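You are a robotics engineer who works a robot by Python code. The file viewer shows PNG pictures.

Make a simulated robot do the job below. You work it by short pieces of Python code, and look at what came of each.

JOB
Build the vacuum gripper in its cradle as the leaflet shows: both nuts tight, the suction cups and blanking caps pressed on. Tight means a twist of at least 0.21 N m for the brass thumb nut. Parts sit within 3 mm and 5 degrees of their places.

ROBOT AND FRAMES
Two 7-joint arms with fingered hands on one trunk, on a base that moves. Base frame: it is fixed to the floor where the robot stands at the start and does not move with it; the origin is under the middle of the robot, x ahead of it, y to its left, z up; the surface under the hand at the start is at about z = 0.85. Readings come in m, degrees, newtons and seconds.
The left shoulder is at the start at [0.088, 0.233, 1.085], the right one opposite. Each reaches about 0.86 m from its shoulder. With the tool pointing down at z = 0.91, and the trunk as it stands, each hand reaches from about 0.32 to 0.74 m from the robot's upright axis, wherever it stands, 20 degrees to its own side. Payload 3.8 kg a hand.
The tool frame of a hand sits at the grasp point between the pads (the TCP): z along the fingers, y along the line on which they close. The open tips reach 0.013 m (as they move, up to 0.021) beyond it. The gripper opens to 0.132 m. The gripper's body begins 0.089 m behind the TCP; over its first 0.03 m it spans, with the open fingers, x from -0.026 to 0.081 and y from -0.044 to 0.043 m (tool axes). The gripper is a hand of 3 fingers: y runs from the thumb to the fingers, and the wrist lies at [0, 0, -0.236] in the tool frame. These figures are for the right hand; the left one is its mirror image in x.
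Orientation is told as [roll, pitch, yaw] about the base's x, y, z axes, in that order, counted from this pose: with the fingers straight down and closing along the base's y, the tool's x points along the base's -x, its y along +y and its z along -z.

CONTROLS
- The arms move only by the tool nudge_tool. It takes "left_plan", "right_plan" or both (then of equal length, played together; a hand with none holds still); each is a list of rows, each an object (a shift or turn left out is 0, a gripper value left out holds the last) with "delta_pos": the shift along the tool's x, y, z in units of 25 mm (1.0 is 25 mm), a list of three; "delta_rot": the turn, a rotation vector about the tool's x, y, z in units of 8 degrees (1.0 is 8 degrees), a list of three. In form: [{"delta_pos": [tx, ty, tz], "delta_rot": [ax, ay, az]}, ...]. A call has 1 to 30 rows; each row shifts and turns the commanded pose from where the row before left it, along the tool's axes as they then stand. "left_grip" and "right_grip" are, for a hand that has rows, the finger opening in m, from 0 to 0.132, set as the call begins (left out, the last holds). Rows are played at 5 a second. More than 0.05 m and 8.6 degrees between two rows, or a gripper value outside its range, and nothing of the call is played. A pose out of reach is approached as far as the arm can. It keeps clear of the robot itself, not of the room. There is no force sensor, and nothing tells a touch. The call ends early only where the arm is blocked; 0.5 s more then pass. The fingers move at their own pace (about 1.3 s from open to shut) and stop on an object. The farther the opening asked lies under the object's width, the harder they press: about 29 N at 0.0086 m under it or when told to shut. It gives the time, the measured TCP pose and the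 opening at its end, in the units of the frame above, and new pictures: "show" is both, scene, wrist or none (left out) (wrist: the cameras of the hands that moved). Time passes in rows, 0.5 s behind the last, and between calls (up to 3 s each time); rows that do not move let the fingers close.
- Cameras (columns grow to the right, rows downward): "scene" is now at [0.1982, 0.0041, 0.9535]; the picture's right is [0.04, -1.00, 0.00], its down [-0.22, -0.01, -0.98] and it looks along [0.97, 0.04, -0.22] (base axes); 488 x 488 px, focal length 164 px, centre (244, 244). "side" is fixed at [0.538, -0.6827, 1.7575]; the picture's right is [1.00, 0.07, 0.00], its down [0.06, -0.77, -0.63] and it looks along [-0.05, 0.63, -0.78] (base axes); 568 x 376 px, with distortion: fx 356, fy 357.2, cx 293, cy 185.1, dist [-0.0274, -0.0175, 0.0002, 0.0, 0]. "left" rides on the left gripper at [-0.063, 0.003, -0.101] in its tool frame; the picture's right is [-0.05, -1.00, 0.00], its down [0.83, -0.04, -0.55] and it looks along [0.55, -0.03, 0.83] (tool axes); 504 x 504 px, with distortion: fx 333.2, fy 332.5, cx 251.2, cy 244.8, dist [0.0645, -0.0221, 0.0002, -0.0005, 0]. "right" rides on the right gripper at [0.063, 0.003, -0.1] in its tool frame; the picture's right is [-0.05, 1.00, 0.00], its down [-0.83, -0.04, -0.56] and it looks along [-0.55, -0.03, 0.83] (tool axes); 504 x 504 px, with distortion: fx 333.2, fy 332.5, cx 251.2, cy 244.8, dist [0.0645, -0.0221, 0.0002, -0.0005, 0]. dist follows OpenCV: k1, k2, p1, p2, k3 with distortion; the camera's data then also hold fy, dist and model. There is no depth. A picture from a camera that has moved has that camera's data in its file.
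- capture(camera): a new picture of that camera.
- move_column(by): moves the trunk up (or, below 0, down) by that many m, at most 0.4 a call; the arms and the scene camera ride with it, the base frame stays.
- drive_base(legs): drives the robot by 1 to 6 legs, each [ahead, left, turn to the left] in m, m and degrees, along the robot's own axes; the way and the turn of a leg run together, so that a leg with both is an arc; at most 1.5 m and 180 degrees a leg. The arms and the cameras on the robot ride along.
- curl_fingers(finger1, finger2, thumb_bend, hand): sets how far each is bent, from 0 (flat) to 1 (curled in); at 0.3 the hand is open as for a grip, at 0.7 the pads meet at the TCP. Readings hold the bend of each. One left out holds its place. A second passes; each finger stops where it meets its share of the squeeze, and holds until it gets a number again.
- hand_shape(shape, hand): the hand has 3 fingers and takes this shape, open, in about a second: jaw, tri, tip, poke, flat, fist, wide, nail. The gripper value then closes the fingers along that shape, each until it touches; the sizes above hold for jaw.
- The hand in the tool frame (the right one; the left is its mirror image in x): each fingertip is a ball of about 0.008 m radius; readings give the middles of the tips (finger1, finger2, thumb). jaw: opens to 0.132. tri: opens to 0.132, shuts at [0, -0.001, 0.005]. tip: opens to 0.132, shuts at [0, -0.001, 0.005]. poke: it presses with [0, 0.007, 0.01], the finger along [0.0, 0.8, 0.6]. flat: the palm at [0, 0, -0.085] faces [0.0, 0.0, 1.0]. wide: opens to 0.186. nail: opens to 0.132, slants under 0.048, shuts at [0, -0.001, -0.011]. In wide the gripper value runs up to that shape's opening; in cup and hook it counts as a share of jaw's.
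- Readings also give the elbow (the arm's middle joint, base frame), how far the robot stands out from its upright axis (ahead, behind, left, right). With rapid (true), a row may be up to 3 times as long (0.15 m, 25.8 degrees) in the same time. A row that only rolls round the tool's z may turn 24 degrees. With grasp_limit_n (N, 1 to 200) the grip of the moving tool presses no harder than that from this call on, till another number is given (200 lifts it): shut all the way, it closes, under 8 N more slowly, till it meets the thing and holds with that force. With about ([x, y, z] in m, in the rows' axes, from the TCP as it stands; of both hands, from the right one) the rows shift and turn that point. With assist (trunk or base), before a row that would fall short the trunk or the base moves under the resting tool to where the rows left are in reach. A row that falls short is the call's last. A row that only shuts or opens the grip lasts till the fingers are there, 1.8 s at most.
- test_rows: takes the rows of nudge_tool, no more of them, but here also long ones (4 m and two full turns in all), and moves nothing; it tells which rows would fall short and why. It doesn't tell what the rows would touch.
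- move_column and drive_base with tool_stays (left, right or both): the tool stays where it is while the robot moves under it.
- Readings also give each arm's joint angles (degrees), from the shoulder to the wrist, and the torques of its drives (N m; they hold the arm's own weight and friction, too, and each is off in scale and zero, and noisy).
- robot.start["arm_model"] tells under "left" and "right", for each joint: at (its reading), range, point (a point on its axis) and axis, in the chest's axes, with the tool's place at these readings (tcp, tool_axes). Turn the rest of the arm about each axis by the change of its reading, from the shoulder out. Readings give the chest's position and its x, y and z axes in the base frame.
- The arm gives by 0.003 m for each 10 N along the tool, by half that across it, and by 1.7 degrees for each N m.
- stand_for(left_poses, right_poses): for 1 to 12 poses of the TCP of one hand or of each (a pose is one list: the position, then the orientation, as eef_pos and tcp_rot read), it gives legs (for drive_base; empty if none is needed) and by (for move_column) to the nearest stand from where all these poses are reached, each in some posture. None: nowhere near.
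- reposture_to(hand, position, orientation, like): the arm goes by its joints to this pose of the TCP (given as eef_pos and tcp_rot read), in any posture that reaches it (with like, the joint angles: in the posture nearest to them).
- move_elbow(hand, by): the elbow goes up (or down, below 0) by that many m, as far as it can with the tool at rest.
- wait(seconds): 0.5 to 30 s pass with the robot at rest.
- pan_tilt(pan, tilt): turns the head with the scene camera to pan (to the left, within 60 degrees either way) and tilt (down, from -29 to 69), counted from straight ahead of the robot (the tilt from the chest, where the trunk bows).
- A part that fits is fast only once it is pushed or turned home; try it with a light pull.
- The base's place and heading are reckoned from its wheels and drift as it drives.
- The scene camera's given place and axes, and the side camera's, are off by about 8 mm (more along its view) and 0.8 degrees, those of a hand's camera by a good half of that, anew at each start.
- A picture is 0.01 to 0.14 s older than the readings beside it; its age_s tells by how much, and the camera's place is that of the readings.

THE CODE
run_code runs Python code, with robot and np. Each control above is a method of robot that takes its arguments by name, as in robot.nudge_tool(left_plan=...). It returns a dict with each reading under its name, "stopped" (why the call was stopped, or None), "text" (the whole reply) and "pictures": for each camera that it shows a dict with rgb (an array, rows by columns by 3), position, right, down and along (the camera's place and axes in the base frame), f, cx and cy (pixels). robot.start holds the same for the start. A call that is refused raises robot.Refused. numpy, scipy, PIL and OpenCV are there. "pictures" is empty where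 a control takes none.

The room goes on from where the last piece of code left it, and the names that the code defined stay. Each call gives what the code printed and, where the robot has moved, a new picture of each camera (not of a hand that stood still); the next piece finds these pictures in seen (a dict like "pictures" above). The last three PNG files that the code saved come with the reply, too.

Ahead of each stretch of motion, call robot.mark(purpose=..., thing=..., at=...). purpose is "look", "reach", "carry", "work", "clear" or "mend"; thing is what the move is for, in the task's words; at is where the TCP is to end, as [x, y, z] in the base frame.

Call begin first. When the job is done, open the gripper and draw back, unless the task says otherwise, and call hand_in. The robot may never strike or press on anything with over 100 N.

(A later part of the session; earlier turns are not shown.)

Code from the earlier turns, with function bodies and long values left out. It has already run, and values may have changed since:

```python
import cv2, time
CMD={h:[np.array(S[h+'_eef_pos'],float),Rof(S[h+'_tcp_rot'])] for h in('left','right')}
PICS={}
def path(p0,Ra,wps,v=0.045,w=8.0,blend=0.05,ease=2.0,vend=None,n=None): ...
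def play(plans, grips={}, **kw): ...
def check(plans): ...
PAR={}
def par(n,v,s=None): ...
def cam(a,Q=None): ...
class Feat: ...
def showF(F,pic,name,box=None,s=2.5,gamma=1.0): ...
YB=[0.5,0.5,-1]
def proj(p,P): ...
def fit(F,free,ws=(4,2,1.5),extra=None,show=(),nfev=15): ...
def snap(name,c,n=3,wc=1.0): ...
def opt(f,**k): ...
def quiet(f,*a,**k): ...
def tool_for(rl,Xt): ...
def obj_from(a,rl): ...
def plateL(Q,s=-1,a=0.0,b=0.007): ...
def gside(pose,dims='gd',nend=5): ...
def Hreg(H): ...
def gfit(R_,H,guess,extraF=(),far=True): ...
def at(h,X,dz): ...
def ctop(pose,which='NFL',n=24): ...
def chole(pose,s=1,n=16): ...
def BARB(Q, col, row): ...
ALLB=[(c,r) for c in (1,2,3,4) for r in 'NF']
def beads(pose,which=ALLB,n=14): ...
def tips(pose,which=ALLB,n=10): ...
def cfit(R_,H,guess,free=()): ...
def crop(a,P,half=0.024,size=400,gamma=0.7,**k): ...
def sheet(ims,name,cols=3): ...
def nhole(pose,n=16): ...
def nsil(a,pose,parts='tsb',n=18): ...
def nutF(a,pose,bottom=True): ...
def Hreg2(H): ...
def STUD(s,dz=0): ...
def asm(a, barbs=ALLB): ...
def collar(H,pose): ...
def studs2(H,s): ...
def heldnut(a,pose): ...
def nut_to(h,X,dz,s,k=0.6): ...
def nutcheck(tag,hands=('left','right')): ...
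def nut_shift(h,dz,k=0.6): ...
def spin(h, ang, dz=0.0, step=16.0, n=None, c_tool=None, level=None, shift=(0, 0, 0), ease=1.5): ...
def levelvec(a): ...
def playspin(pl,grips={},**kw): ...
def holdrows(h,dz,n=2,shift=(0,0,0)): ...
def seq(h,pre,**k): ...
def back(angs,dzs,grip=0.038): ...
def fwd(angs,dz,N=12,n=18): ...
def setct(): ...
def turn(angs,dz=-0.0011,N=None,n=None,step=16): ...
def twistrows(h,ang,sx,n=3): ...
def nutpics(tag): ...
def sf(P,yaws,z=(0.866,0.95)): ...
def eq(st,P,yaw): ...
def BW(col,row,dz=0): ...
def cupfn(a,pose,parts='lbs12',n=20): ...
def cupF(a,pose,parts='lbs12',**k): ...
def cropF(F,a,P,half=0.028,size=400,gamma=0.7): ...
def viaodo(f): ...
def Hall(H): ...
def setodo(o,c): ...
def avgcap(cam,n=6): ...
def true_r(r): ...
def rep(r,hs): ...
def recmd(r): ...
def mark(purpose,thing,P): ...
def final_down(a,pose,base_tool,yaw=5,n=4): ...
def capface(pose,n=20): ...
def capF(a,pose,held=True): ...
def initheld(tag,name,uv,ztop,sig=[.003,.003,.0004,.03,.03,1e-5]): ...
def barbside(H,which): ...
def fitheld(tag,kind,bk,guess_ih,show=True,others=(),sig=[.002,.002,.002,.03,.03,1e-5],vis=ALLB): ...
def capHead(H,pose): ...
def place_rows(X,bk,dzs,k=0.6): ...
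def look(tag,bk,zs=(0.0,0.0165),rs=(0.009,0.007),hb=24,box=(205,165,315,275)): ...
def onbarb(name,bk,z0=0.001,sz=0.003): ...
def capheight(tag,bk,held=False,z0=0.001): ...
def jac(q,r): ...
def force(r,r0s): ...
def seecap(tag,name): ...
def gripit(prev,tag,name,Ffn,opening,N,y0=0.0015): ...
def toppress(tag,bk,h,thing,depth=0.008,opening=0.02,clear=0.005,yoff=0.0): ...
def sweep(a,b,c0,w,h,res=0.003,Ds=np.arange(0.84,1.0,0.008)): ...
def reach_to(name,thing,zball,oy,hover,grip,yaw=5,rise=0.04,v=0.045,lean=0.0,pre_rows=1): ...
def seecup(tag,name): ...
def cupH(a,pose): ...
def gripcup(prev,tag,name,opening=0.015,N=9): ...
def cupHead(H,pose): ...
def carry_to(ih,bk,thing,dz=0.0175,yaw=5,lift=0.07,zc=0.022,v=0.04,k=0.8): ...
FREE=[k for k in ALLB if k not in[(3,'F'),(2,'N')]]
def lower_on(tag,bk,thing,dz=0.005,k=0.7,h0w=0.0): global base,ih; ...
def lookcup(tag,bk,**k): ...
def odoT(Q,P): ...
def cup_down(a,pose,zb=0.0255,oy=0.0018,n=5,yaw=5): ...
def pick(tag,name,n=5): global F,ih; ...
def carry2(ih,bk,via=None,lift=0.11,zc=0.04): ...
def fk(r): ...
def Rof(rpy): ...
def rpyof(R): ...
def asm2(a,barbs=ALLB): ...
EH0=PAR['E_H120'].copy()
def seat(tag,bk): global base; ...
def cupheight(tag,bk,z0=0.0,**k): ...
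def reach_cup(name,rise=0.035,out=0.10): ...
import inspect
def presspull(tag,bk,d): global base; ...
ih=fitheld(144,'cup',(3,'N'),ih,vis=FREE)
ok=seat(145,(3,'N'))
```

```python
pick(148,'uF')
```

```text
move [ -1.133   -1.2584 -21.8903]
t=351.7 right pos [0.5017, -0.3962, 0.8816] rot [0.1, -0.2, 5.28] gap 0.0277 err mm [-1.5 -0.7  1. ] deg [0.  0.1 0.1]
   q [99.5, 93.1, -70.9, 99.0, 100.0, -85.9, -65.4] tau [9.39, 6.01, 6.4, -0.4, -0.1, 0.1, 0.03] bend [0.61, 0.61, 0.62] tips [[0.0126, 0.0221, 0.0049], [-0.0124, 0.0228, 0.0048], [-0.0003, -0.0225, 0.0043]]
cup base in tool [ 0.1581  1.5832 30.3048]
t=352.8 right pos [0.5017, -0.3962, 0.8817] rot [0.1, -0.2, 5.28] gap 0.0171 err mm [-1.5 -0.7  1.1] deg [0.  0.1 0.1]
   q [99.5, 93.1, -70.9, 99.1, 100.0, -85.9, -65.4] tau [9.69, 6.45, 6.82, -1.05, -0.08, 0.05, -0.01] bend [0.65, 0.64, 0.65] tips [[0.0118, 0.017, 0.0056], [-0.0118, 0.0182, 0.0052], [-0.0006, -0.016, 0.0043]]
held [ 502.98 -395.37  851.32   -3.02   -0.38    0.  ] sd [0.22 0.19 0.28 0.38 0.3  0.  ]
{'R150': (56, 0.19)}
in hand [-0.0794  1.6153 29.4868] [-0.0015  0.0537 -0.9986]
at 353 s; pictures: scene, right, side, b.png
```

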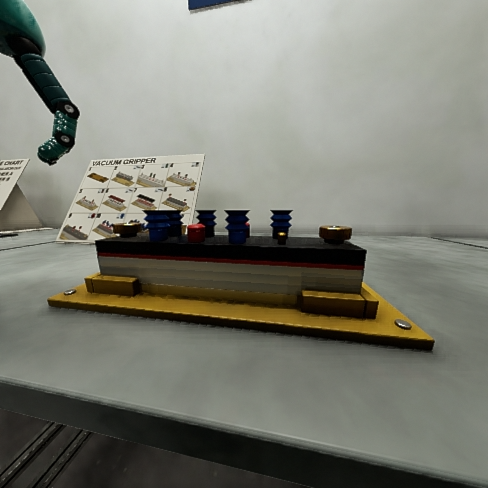

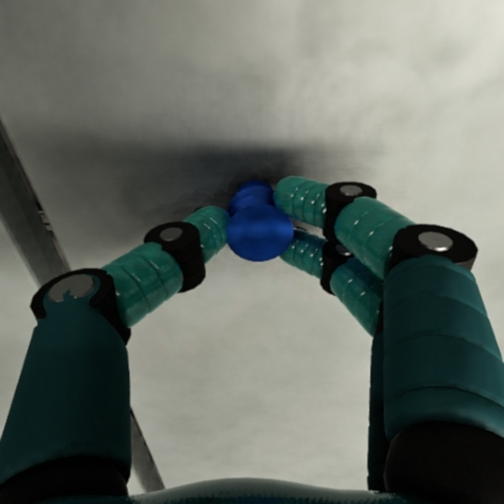

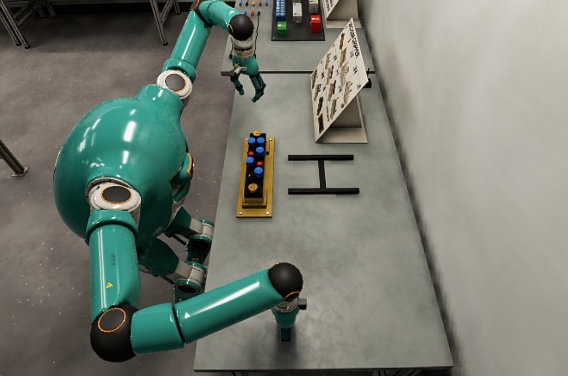

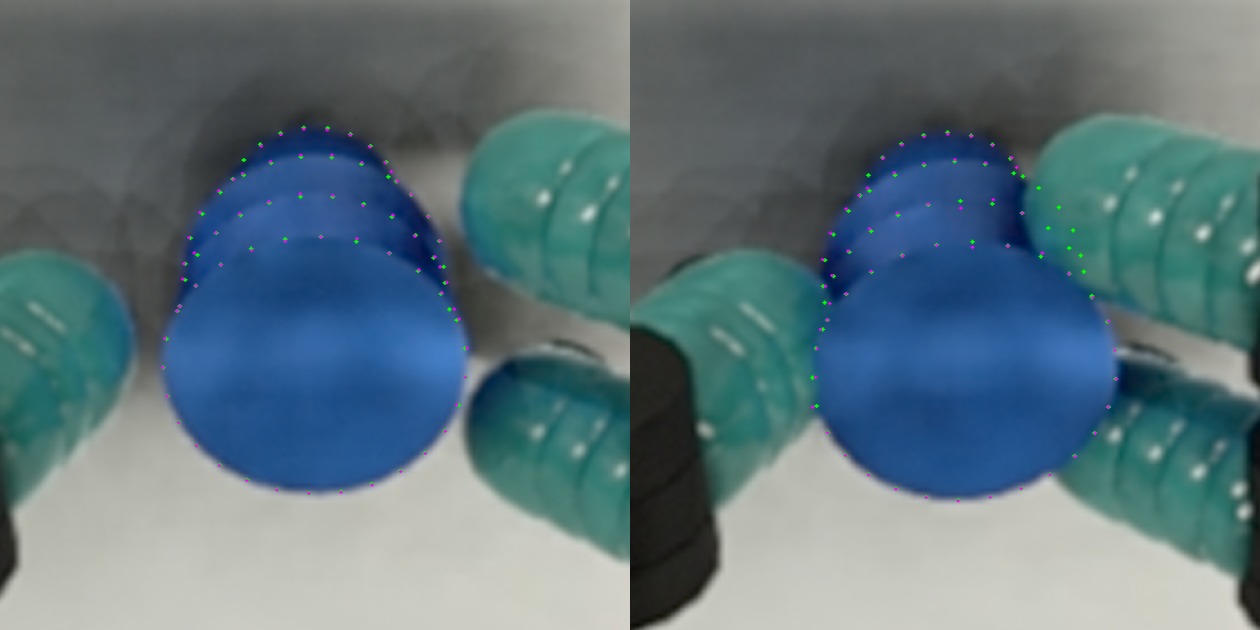

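```python
carry2(ih,(4,'N'),lift=0.11,zc=0.03)
FREE.remove((4,'N'))
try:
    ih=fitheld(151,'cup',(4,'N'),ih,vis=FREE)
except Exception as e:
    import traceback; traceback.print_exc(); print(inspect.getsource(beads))
```

```text
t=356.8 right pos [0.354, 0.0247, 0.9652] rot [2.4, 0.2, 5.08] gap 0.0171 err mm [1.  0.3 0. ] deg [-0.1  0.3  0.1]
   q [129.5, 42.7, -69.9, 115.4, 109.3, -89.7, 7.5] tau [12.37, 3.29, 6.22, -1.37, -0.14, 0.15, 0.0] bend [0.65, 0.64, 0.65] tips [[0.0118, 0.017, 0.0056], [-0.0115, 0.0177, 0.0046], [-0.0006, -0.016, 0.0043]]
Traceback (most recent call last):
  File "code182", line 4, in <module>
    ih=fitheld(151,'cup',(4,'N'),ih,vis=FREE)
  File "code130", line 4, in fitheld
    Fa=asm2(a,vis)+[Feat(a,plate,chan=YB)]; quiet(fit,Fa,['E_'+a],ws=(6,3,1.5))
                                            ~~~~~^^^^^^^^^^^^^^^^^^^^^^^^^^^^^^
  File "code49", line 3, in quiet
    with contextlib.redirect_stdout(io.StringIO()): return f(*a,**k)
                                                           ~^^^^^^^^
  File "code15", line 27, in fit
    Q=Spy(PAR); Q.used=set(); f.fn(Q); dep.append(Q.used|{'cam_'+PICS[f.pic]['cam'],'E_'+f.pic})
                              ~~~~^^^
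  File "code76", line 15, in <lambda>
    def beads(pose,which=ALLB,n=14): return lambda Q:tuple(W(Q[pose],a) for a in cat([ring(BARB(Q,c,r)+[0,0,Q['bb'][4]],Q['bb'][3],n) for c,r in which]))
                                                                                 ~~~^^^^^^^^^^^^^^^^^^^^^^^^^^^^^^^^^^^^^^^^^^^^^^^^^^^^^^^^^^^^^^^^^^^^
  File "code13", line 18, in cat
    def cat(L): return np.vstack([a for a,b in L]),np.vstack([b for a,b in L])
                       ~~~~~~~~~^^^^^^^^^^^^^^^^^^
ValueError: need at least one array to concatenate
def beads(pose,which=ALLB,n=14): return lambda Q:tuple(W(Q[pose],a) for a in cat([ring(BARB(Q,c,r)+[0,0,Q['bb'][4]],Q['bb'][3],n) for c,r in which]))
at 357 s; pictures: scene, right, side
```

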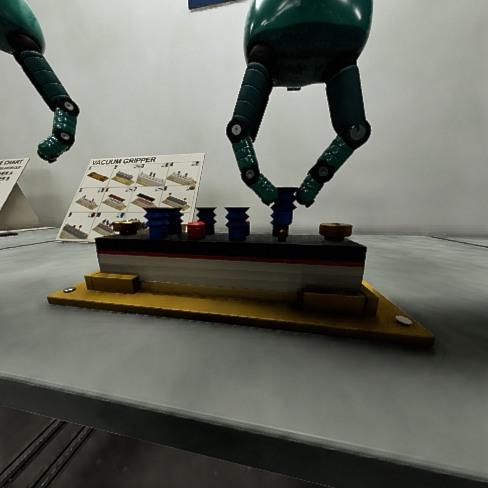

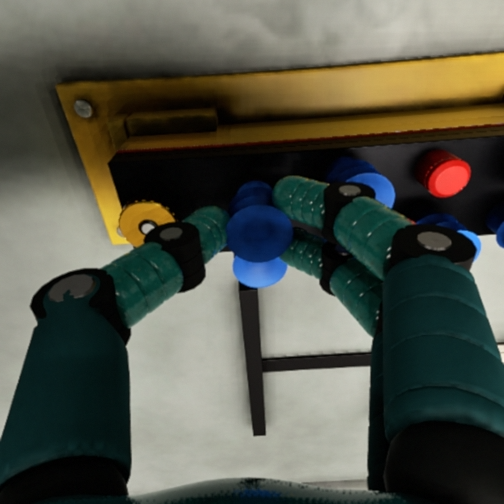

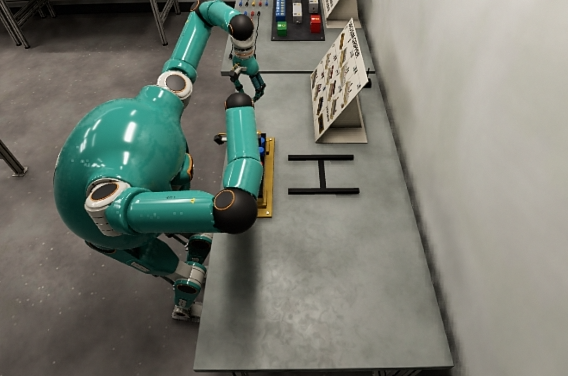

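```python
def asm2(a,barbs=ALLB): return [Feat(a,ctop('cs','NFLR',40),sig=0.8)]+([Feat(a,beads('cs',barbs),chan=YB)] if len(barbs) else [])
ih=fitheld(151,'cup',(4,'N'),ih,vis=FREE)
```

```text
hand only [ 1.   0.8 19.5] both [ 1.5  0.5 18.3] tilt [-0.1  0. ] in hand [-0.5  1.6 29.4] [ 0.003  0.044 -0.999] E [-0.5  0.3  0.2]
at 357 s; pictures: a.png
```

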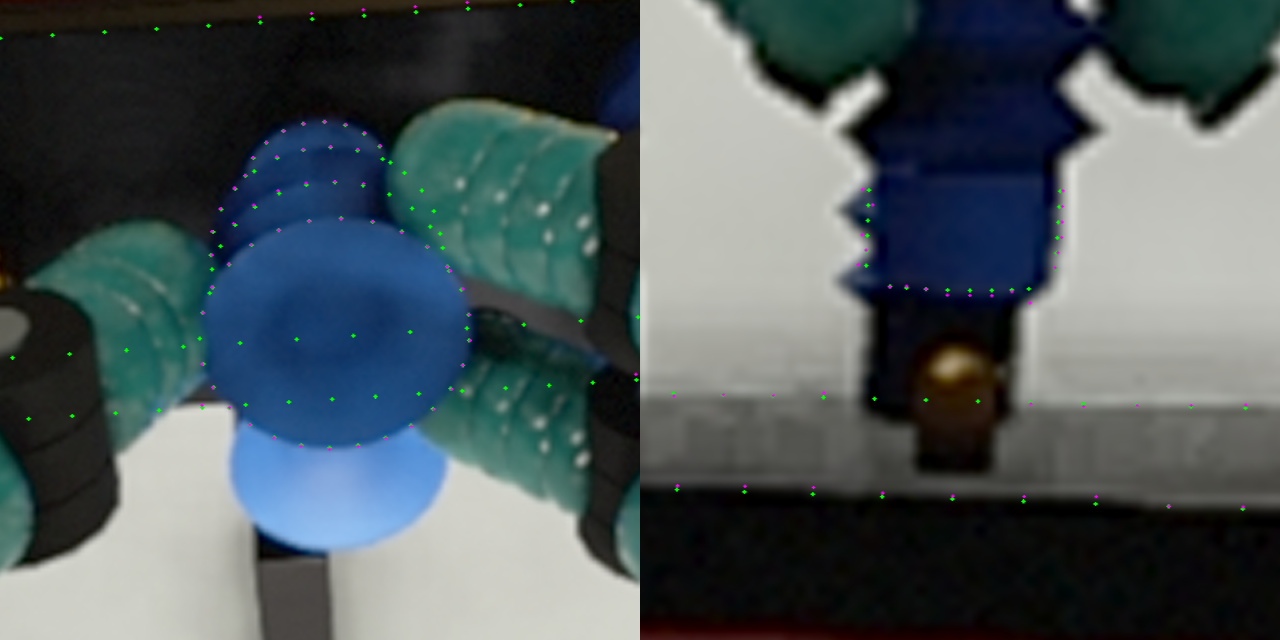

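```python
PAR['held'][:2]+=[-0.0019,-0.0009]
ok=seat(152,(4,'N')); print(ok)
```

```text
t=358.3 right pos [0.3531, 0.0234, 0.9522] rot [2.4, 0.3, 5.08] gap 0.0145 err mm [-0.3 -1.3  0.3] deg [-0.2  0.4  0.1]
   q [128.2, 42.4, -70.8, 116.2, 107.6, -88.8, 7.9] tau [12.35, 3.54, 6.08, -1.85, -0.25, -0.02, -0.06] bend [0.66, 0.65, 0.66] tips [[0.012, 0.0148, 0.0053], [-0.0116, 0.0163, 0.0049], [-0.0003, -0.0141, 0.0038]]
force [ 0.8 -0.5  0.1]
hand only [-0.9  0.5  7.2] both [-0.5  0.3  6.2] tilt [-1.3  5.5] in hand [ 1.2  1.3 28.5] [-0.093  0.057 -0.994] E [-0.1  0.3  0.4]
t=359.6 right pos [0.3523, 0.0235, 0.9438] rot [1.9, -0.3, 5.18] gap 0.0145 err mm [-1.1 -1.2  5.3] deg [ 0.5 -0.1  0.2]
   q [127.8, 41.8, -71.6, 116.7, 106.4, -88.7, 8.5] tau [9.01, 3.78, 2.24, -1.26, -1.07, -0.07, 0.0] bend [0.66, 0.66, 0.67] tips [[0.0123, 0.0146, 0.0035], [-0.0123, 0.0144, 0.005], [0.0013, -0.0135, 0.0033]]
press [  3.8   0.4 -12.3]
153 hand [-0.17  0.23  1.48] both [-0.06  0.24  1.03] [-0.9  0.4]
t=360.7 right pos [0.3514, 0.0235, 0.9459] rot [1.6, -0.1, 5.18] gap 0.012 err mm [-2.  -1.2 -1.7] deg [0.2 0.1 0.2]
   q [128.1, 41.6, -71.4, 116.4, 106.9, -89.2, 8.5] tau [13.96, 5.31, 6.97, -2.35, -0.52, -0.31, -0.07] bend [0.66, 0.66, 0.67] tips [[0.012, 0.0148, 0.005], [-0.0123, 0.0144, 0.005], [0.0007, -0.0142, 0.0045]]
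pull [ 1.9 -1.5  4.6]
154 hand [-0.22  0.4   2.06] both [-0.06  0.26  1.28] [-1.2  0.3]
True
at 361 s; pictures: scene, right, side, a.png
```

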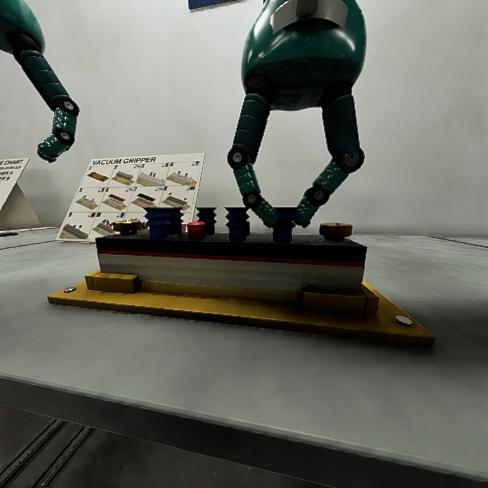

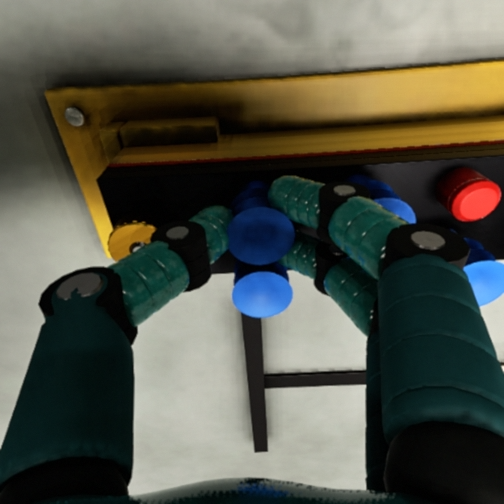

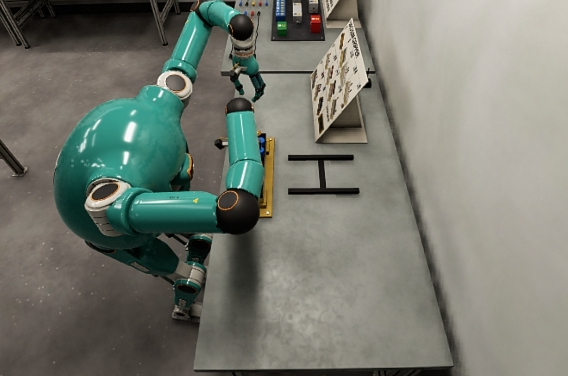

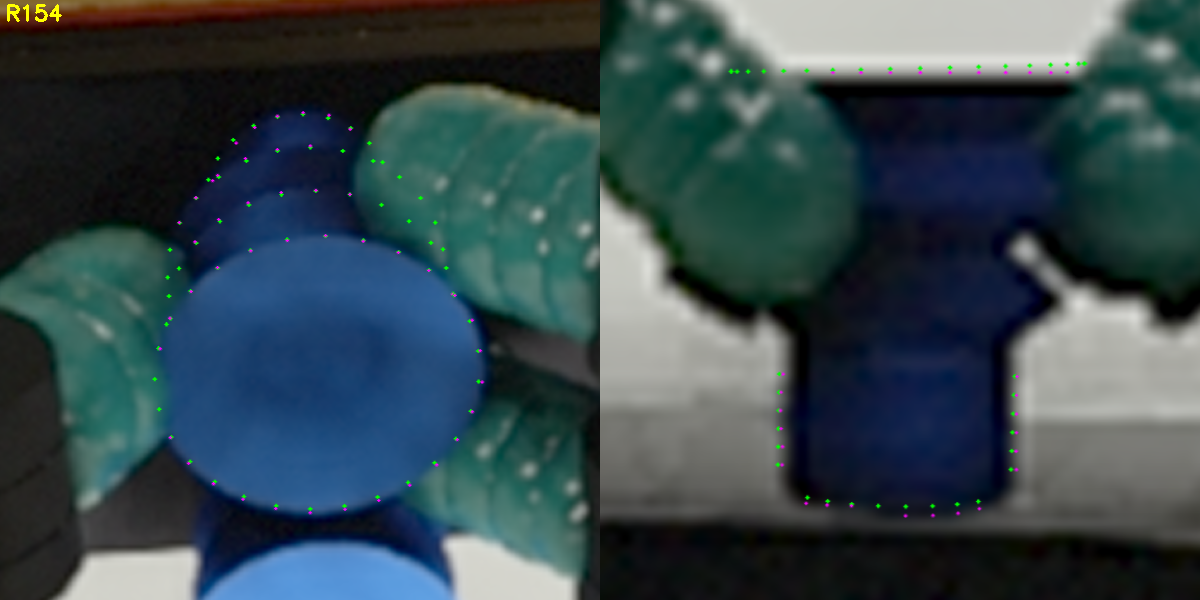

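```python
def lips(H,bks):
    ims=[]
    for bk in bks:
        par('ob',np.r_[BW(*bk)+[-0.0002,0,0],0,0,0],[1e-5,.0003,.003,1e-5,1e-5,1e-5])
        Fh=[opt(Feat(H,cupfn(H,'ob','t')),teal=0.1)]
        quiet(fit,Fh,['ob'],ws=(2,1.2))
        print(H,bk,np.round((PAR['ob'][:3]-BW(*bk))*1000,2))
        u=np.round(proj(cam(H),BW(*bk,0.016))).astype(int)
        ims.append(cv2.resize(showF(Fh,H,None,(u[0]-24,u[1]-24,u[0]+24,u[1]+24),12,gamma=0.5),(400,400)))
    return ims
ims=lips('H154',[(1,'N'),(2,'F'),(3,'N'),(4,'N')])+lips('H153',[(4,'N')])+lips('H147',[(4,'F')])
sheet(ims,'a.png',3)
```

```text
H154 (1, 'N') [-0.2   0.    0.66]
H154 (2, 'F') [-0.2   0.    0.94]
H154 (3, 'N') [-0.2  -0.    0.81]
H154 (4, 'N') [-0.2  -0.    0.86]
H153 (4, 'N') [-0.2  -0.    0.81]
H147 (4, 'F') [-0.2  -0.    0.92]
at 361 s; pictures: a.png
```

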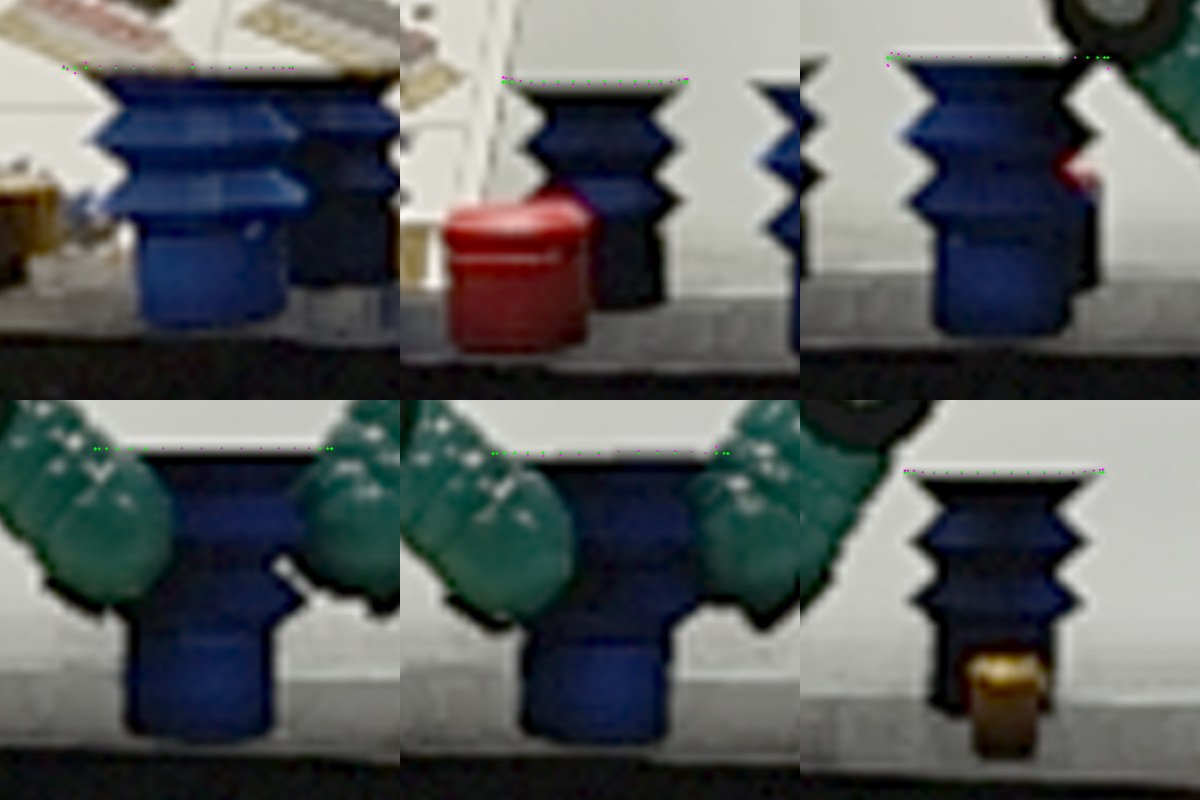

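```python
p0,Ra=CMD['right']; Rv=Rof([0,0,5]); end=np.array([0.345,-0.10,1.06])
mark('clear','vacuum gripper',end)
q=p0+[0,-0.0015,-0.002]
rows=[(q,Ra)]*2+path(q,Ra,[(q+[0,-0.001,0.04],Rv)],n=4)
rows2=path(*rows[-1],[(rows[-1][0]+[0,-0.008,0.035],Rv),(end,Rv)],v=0.04,vend=0.012,blend=0.025)
assert check({'right':rows+rows2})
play({'right':rows},{'right':0.027})
play({'right':rows2},{'right':0.09})
```

```text
t=362.2 right pos [0.3532, 0.0211, 0.9854] rot [-0.1, 0.0, 4.78] gap 0.0267 err mm [-0.2 -1.1 -0.2] deg [-0.1 -0.  -0.2]
   q [132.3, 41.8, -69.6, 113.0, 111.9, -93.1, 7.3] tau [12.65, 4.56, 6.28, -2.03, -0.05, 0.0, -0.04] bend [0.61, 0.62, 0.62] tips [[0.0124, 0.0212, 0.0052], [-0.0117, 0.022, 0.0049], [0.0001, -0.0218, 0.0041]]
t=364.2 right pos [0.346, -0.1013, 1.0603] rot [-0.1, 0.0, 4.78] gap 0.0881 err mm [ 1.  -1.3  0.3] deg [-0.1 -0.  -0.2]
   q [132.0, 63.6, -59.4, 121.0, 123.8, -102.7, -1.0] tau [11.18, 1.98, 5.18, -2.86, -0.05, 0.01, 0.04] bend [0.43, 0.43, 0.45] tips [[0.0109, 0.0516, 0.0066], [-0.011, 0.0533, 0.0062], [0.0004, -0.0539, 0.0051]]
at 364 s; pictures: scene, right, side
```

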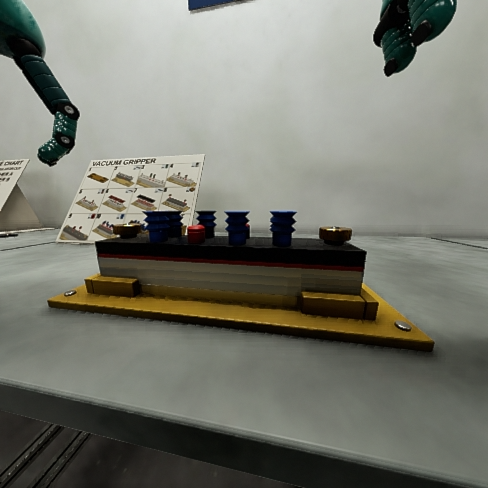

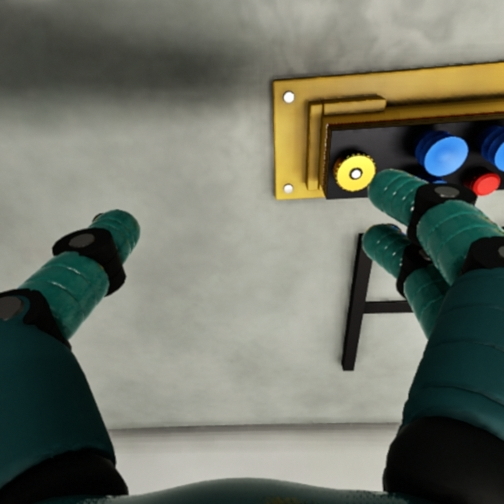

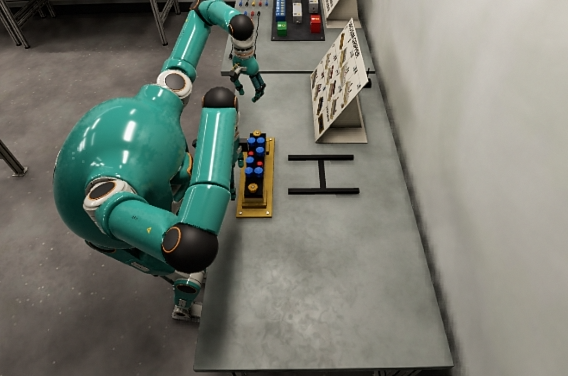

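```python
snap('H155','scene',4); snap('S155','side',4); snap('L155','left',4)
H='H155'; par('E_'+H,EH0,np.repeat([0.0007,0.0015],3)); quiet(fit,Hall(H),['E_'+H],ws=(3,1.5))
_=lips(H,[(1,'N'),(1,'F'),(2,'F'),(3,'N'),(4,'N')])
from PIL import Image
im=PICS['H155']['rgb'].astype(np.float32)/255
c=(np.clip(im[190:350,40:440],0,1)**0.65*255).astype(np.uint8)
Image.fromarray(cv2.resize(c,None,fx=3.6,fy=3.6,interpolation=cv2.INTER_CUBIC)).save('a.png')
s0=robot.start['pictures']['side']['rgb']; s1=PICS['S155']['rgb'].astype(np.uint8)
Image.fromarray(np.hstack([cv2.resize(np.ascontiguousarray(x[0:376,180:460]),None,fx=2.6,fy=2.6,interpolation=cv2.INTER_CUBIC) for x in (s0,s1)])).save('b.png')
Image.fromarray(cv2.resize(PICS['L155']['rgb'].astype(np.uint8),None,fx=2,fy=2,interpolation=cv2.INTER_CUBIC)).save('c.png')
print([k for k in PICS if k[0] in 'LH'][:60])
```

```text
H155 (1, 'N') [-0.2   0.01  0.58]
H155 (1, 'F') [-0.2   0.03 -0.1 ]
H155 (2, 'F') [-0.2  -0.04  0.35]
H155 (3, 'N') [-0.2   0.01  0.14]
H155 (4, 'N') [-0.2   0.05  0.56]
['L0', 'H0', 'L1', 'L2', 'L3', 'L4', 'L5', 'H1', 'L6', 'H6', 'L7', 'H7', 'L8', 'H8', 'L9', 'H9', 'L10', 'H10', 'L11', 'L12', 'L13', 'H13', 'L13b', 'L14', 'H14', 'L15', 'H15', 'L16', 'H16', 'H17', 'L17', 'H20', 'L20', 'H21', 'H22', 'H23', 'H24', 'H25', 'H28', 'H29', 'H30', 'H33', 'H34', 'H35', 'H38', 'H39', 'H40', 'L41', 'H41', 'L42', 'L43', 'L44', 'H44', 'L45', 'H45', 'L46', 'H46', 'L47', 'H47', 'L48']
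at 364 s; pictures: a.png, b.png, c.png
```

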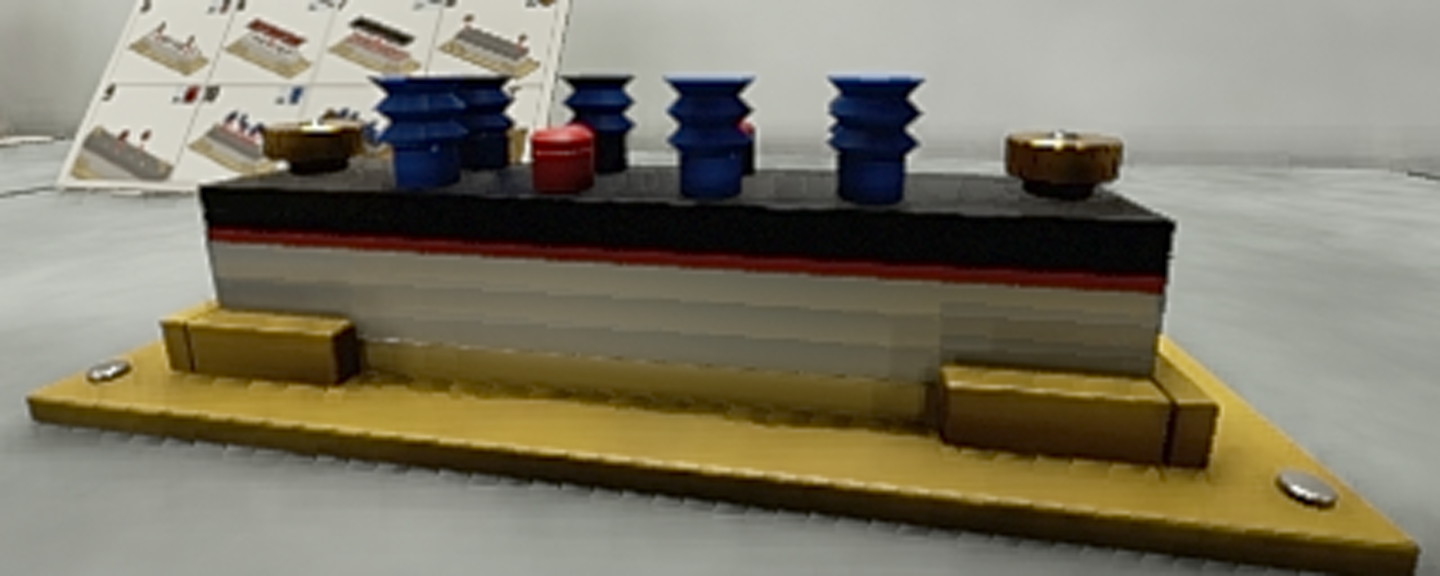

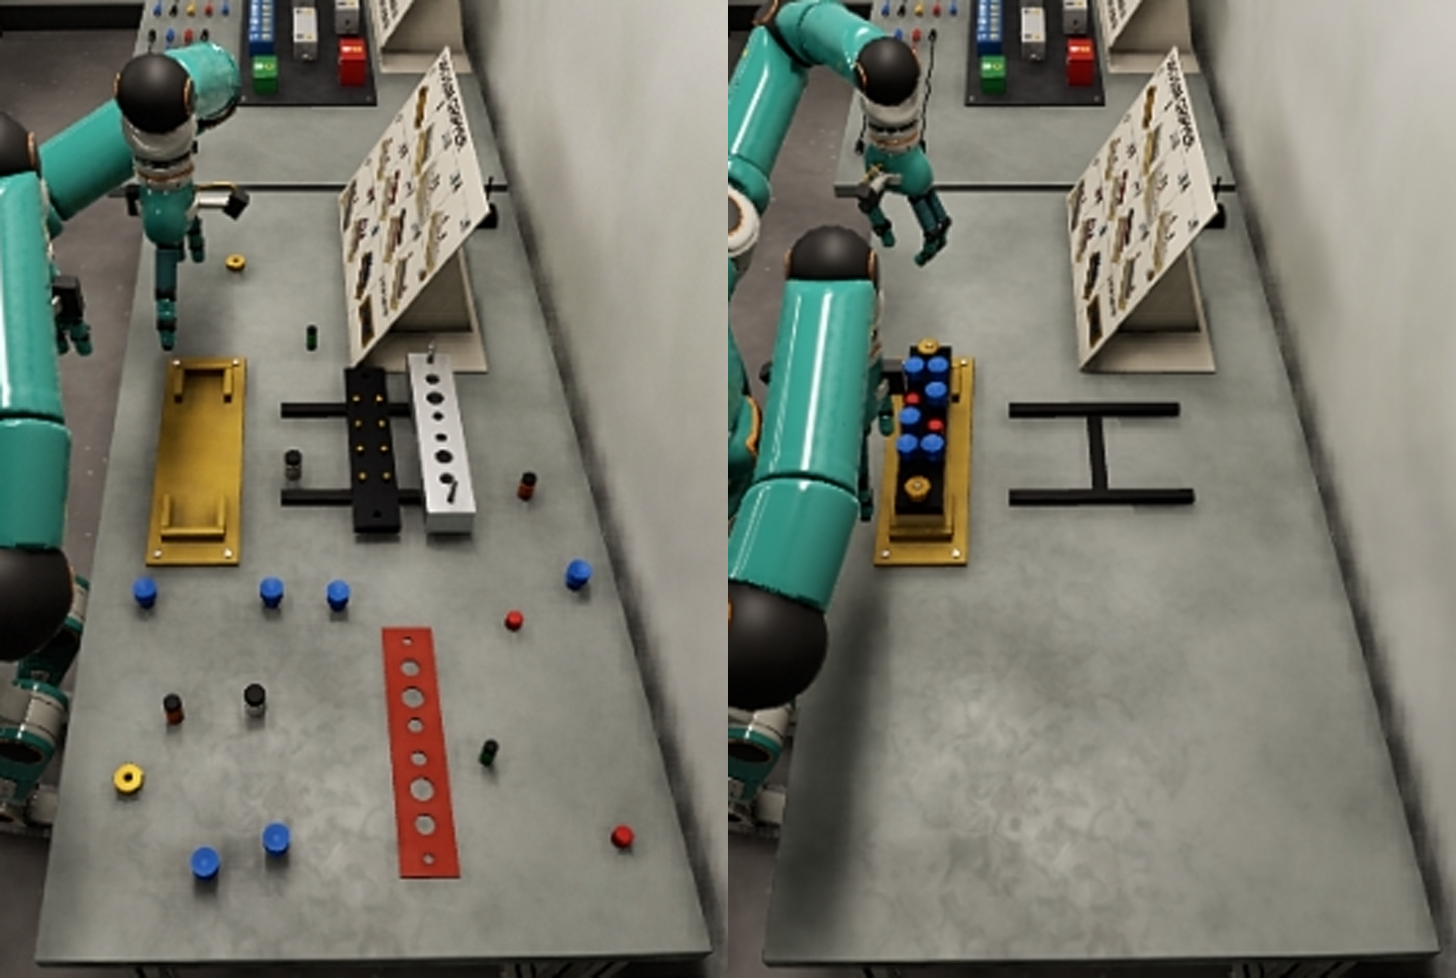

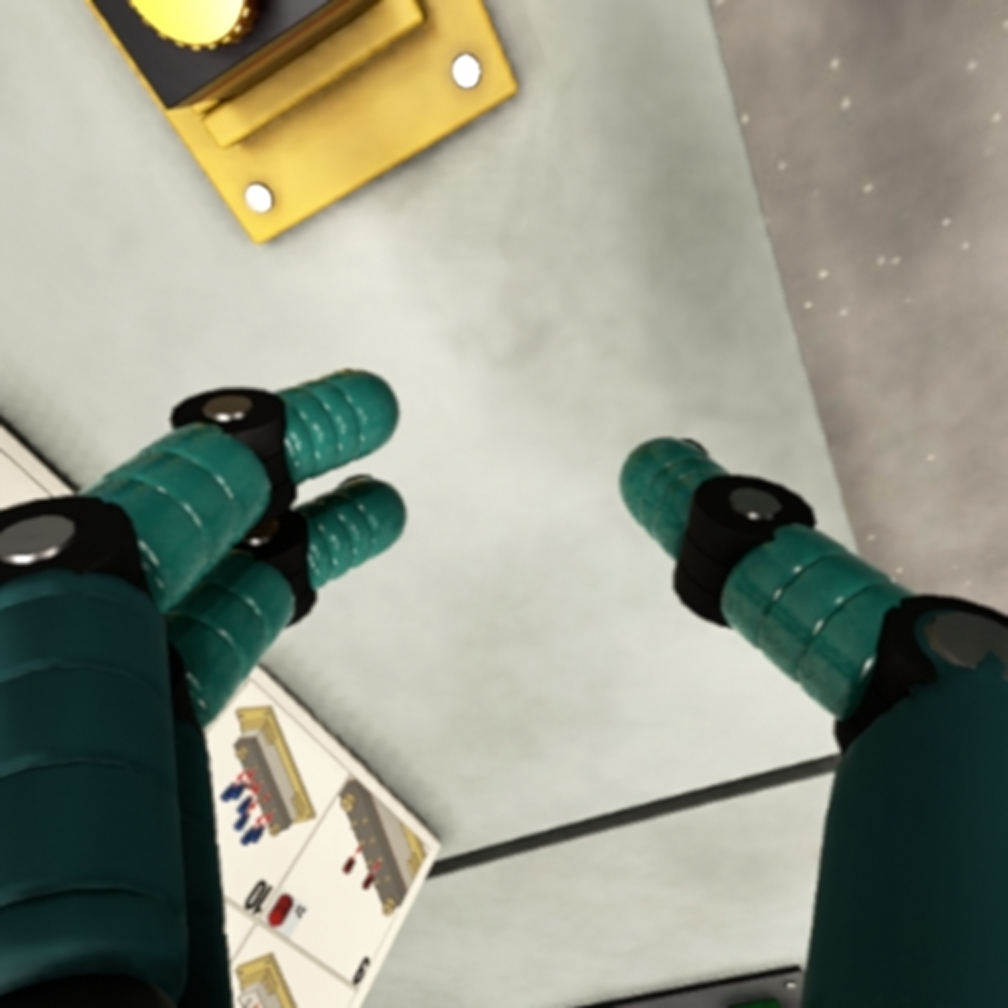

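Request:
hand_in()

```text
Handed in.
```

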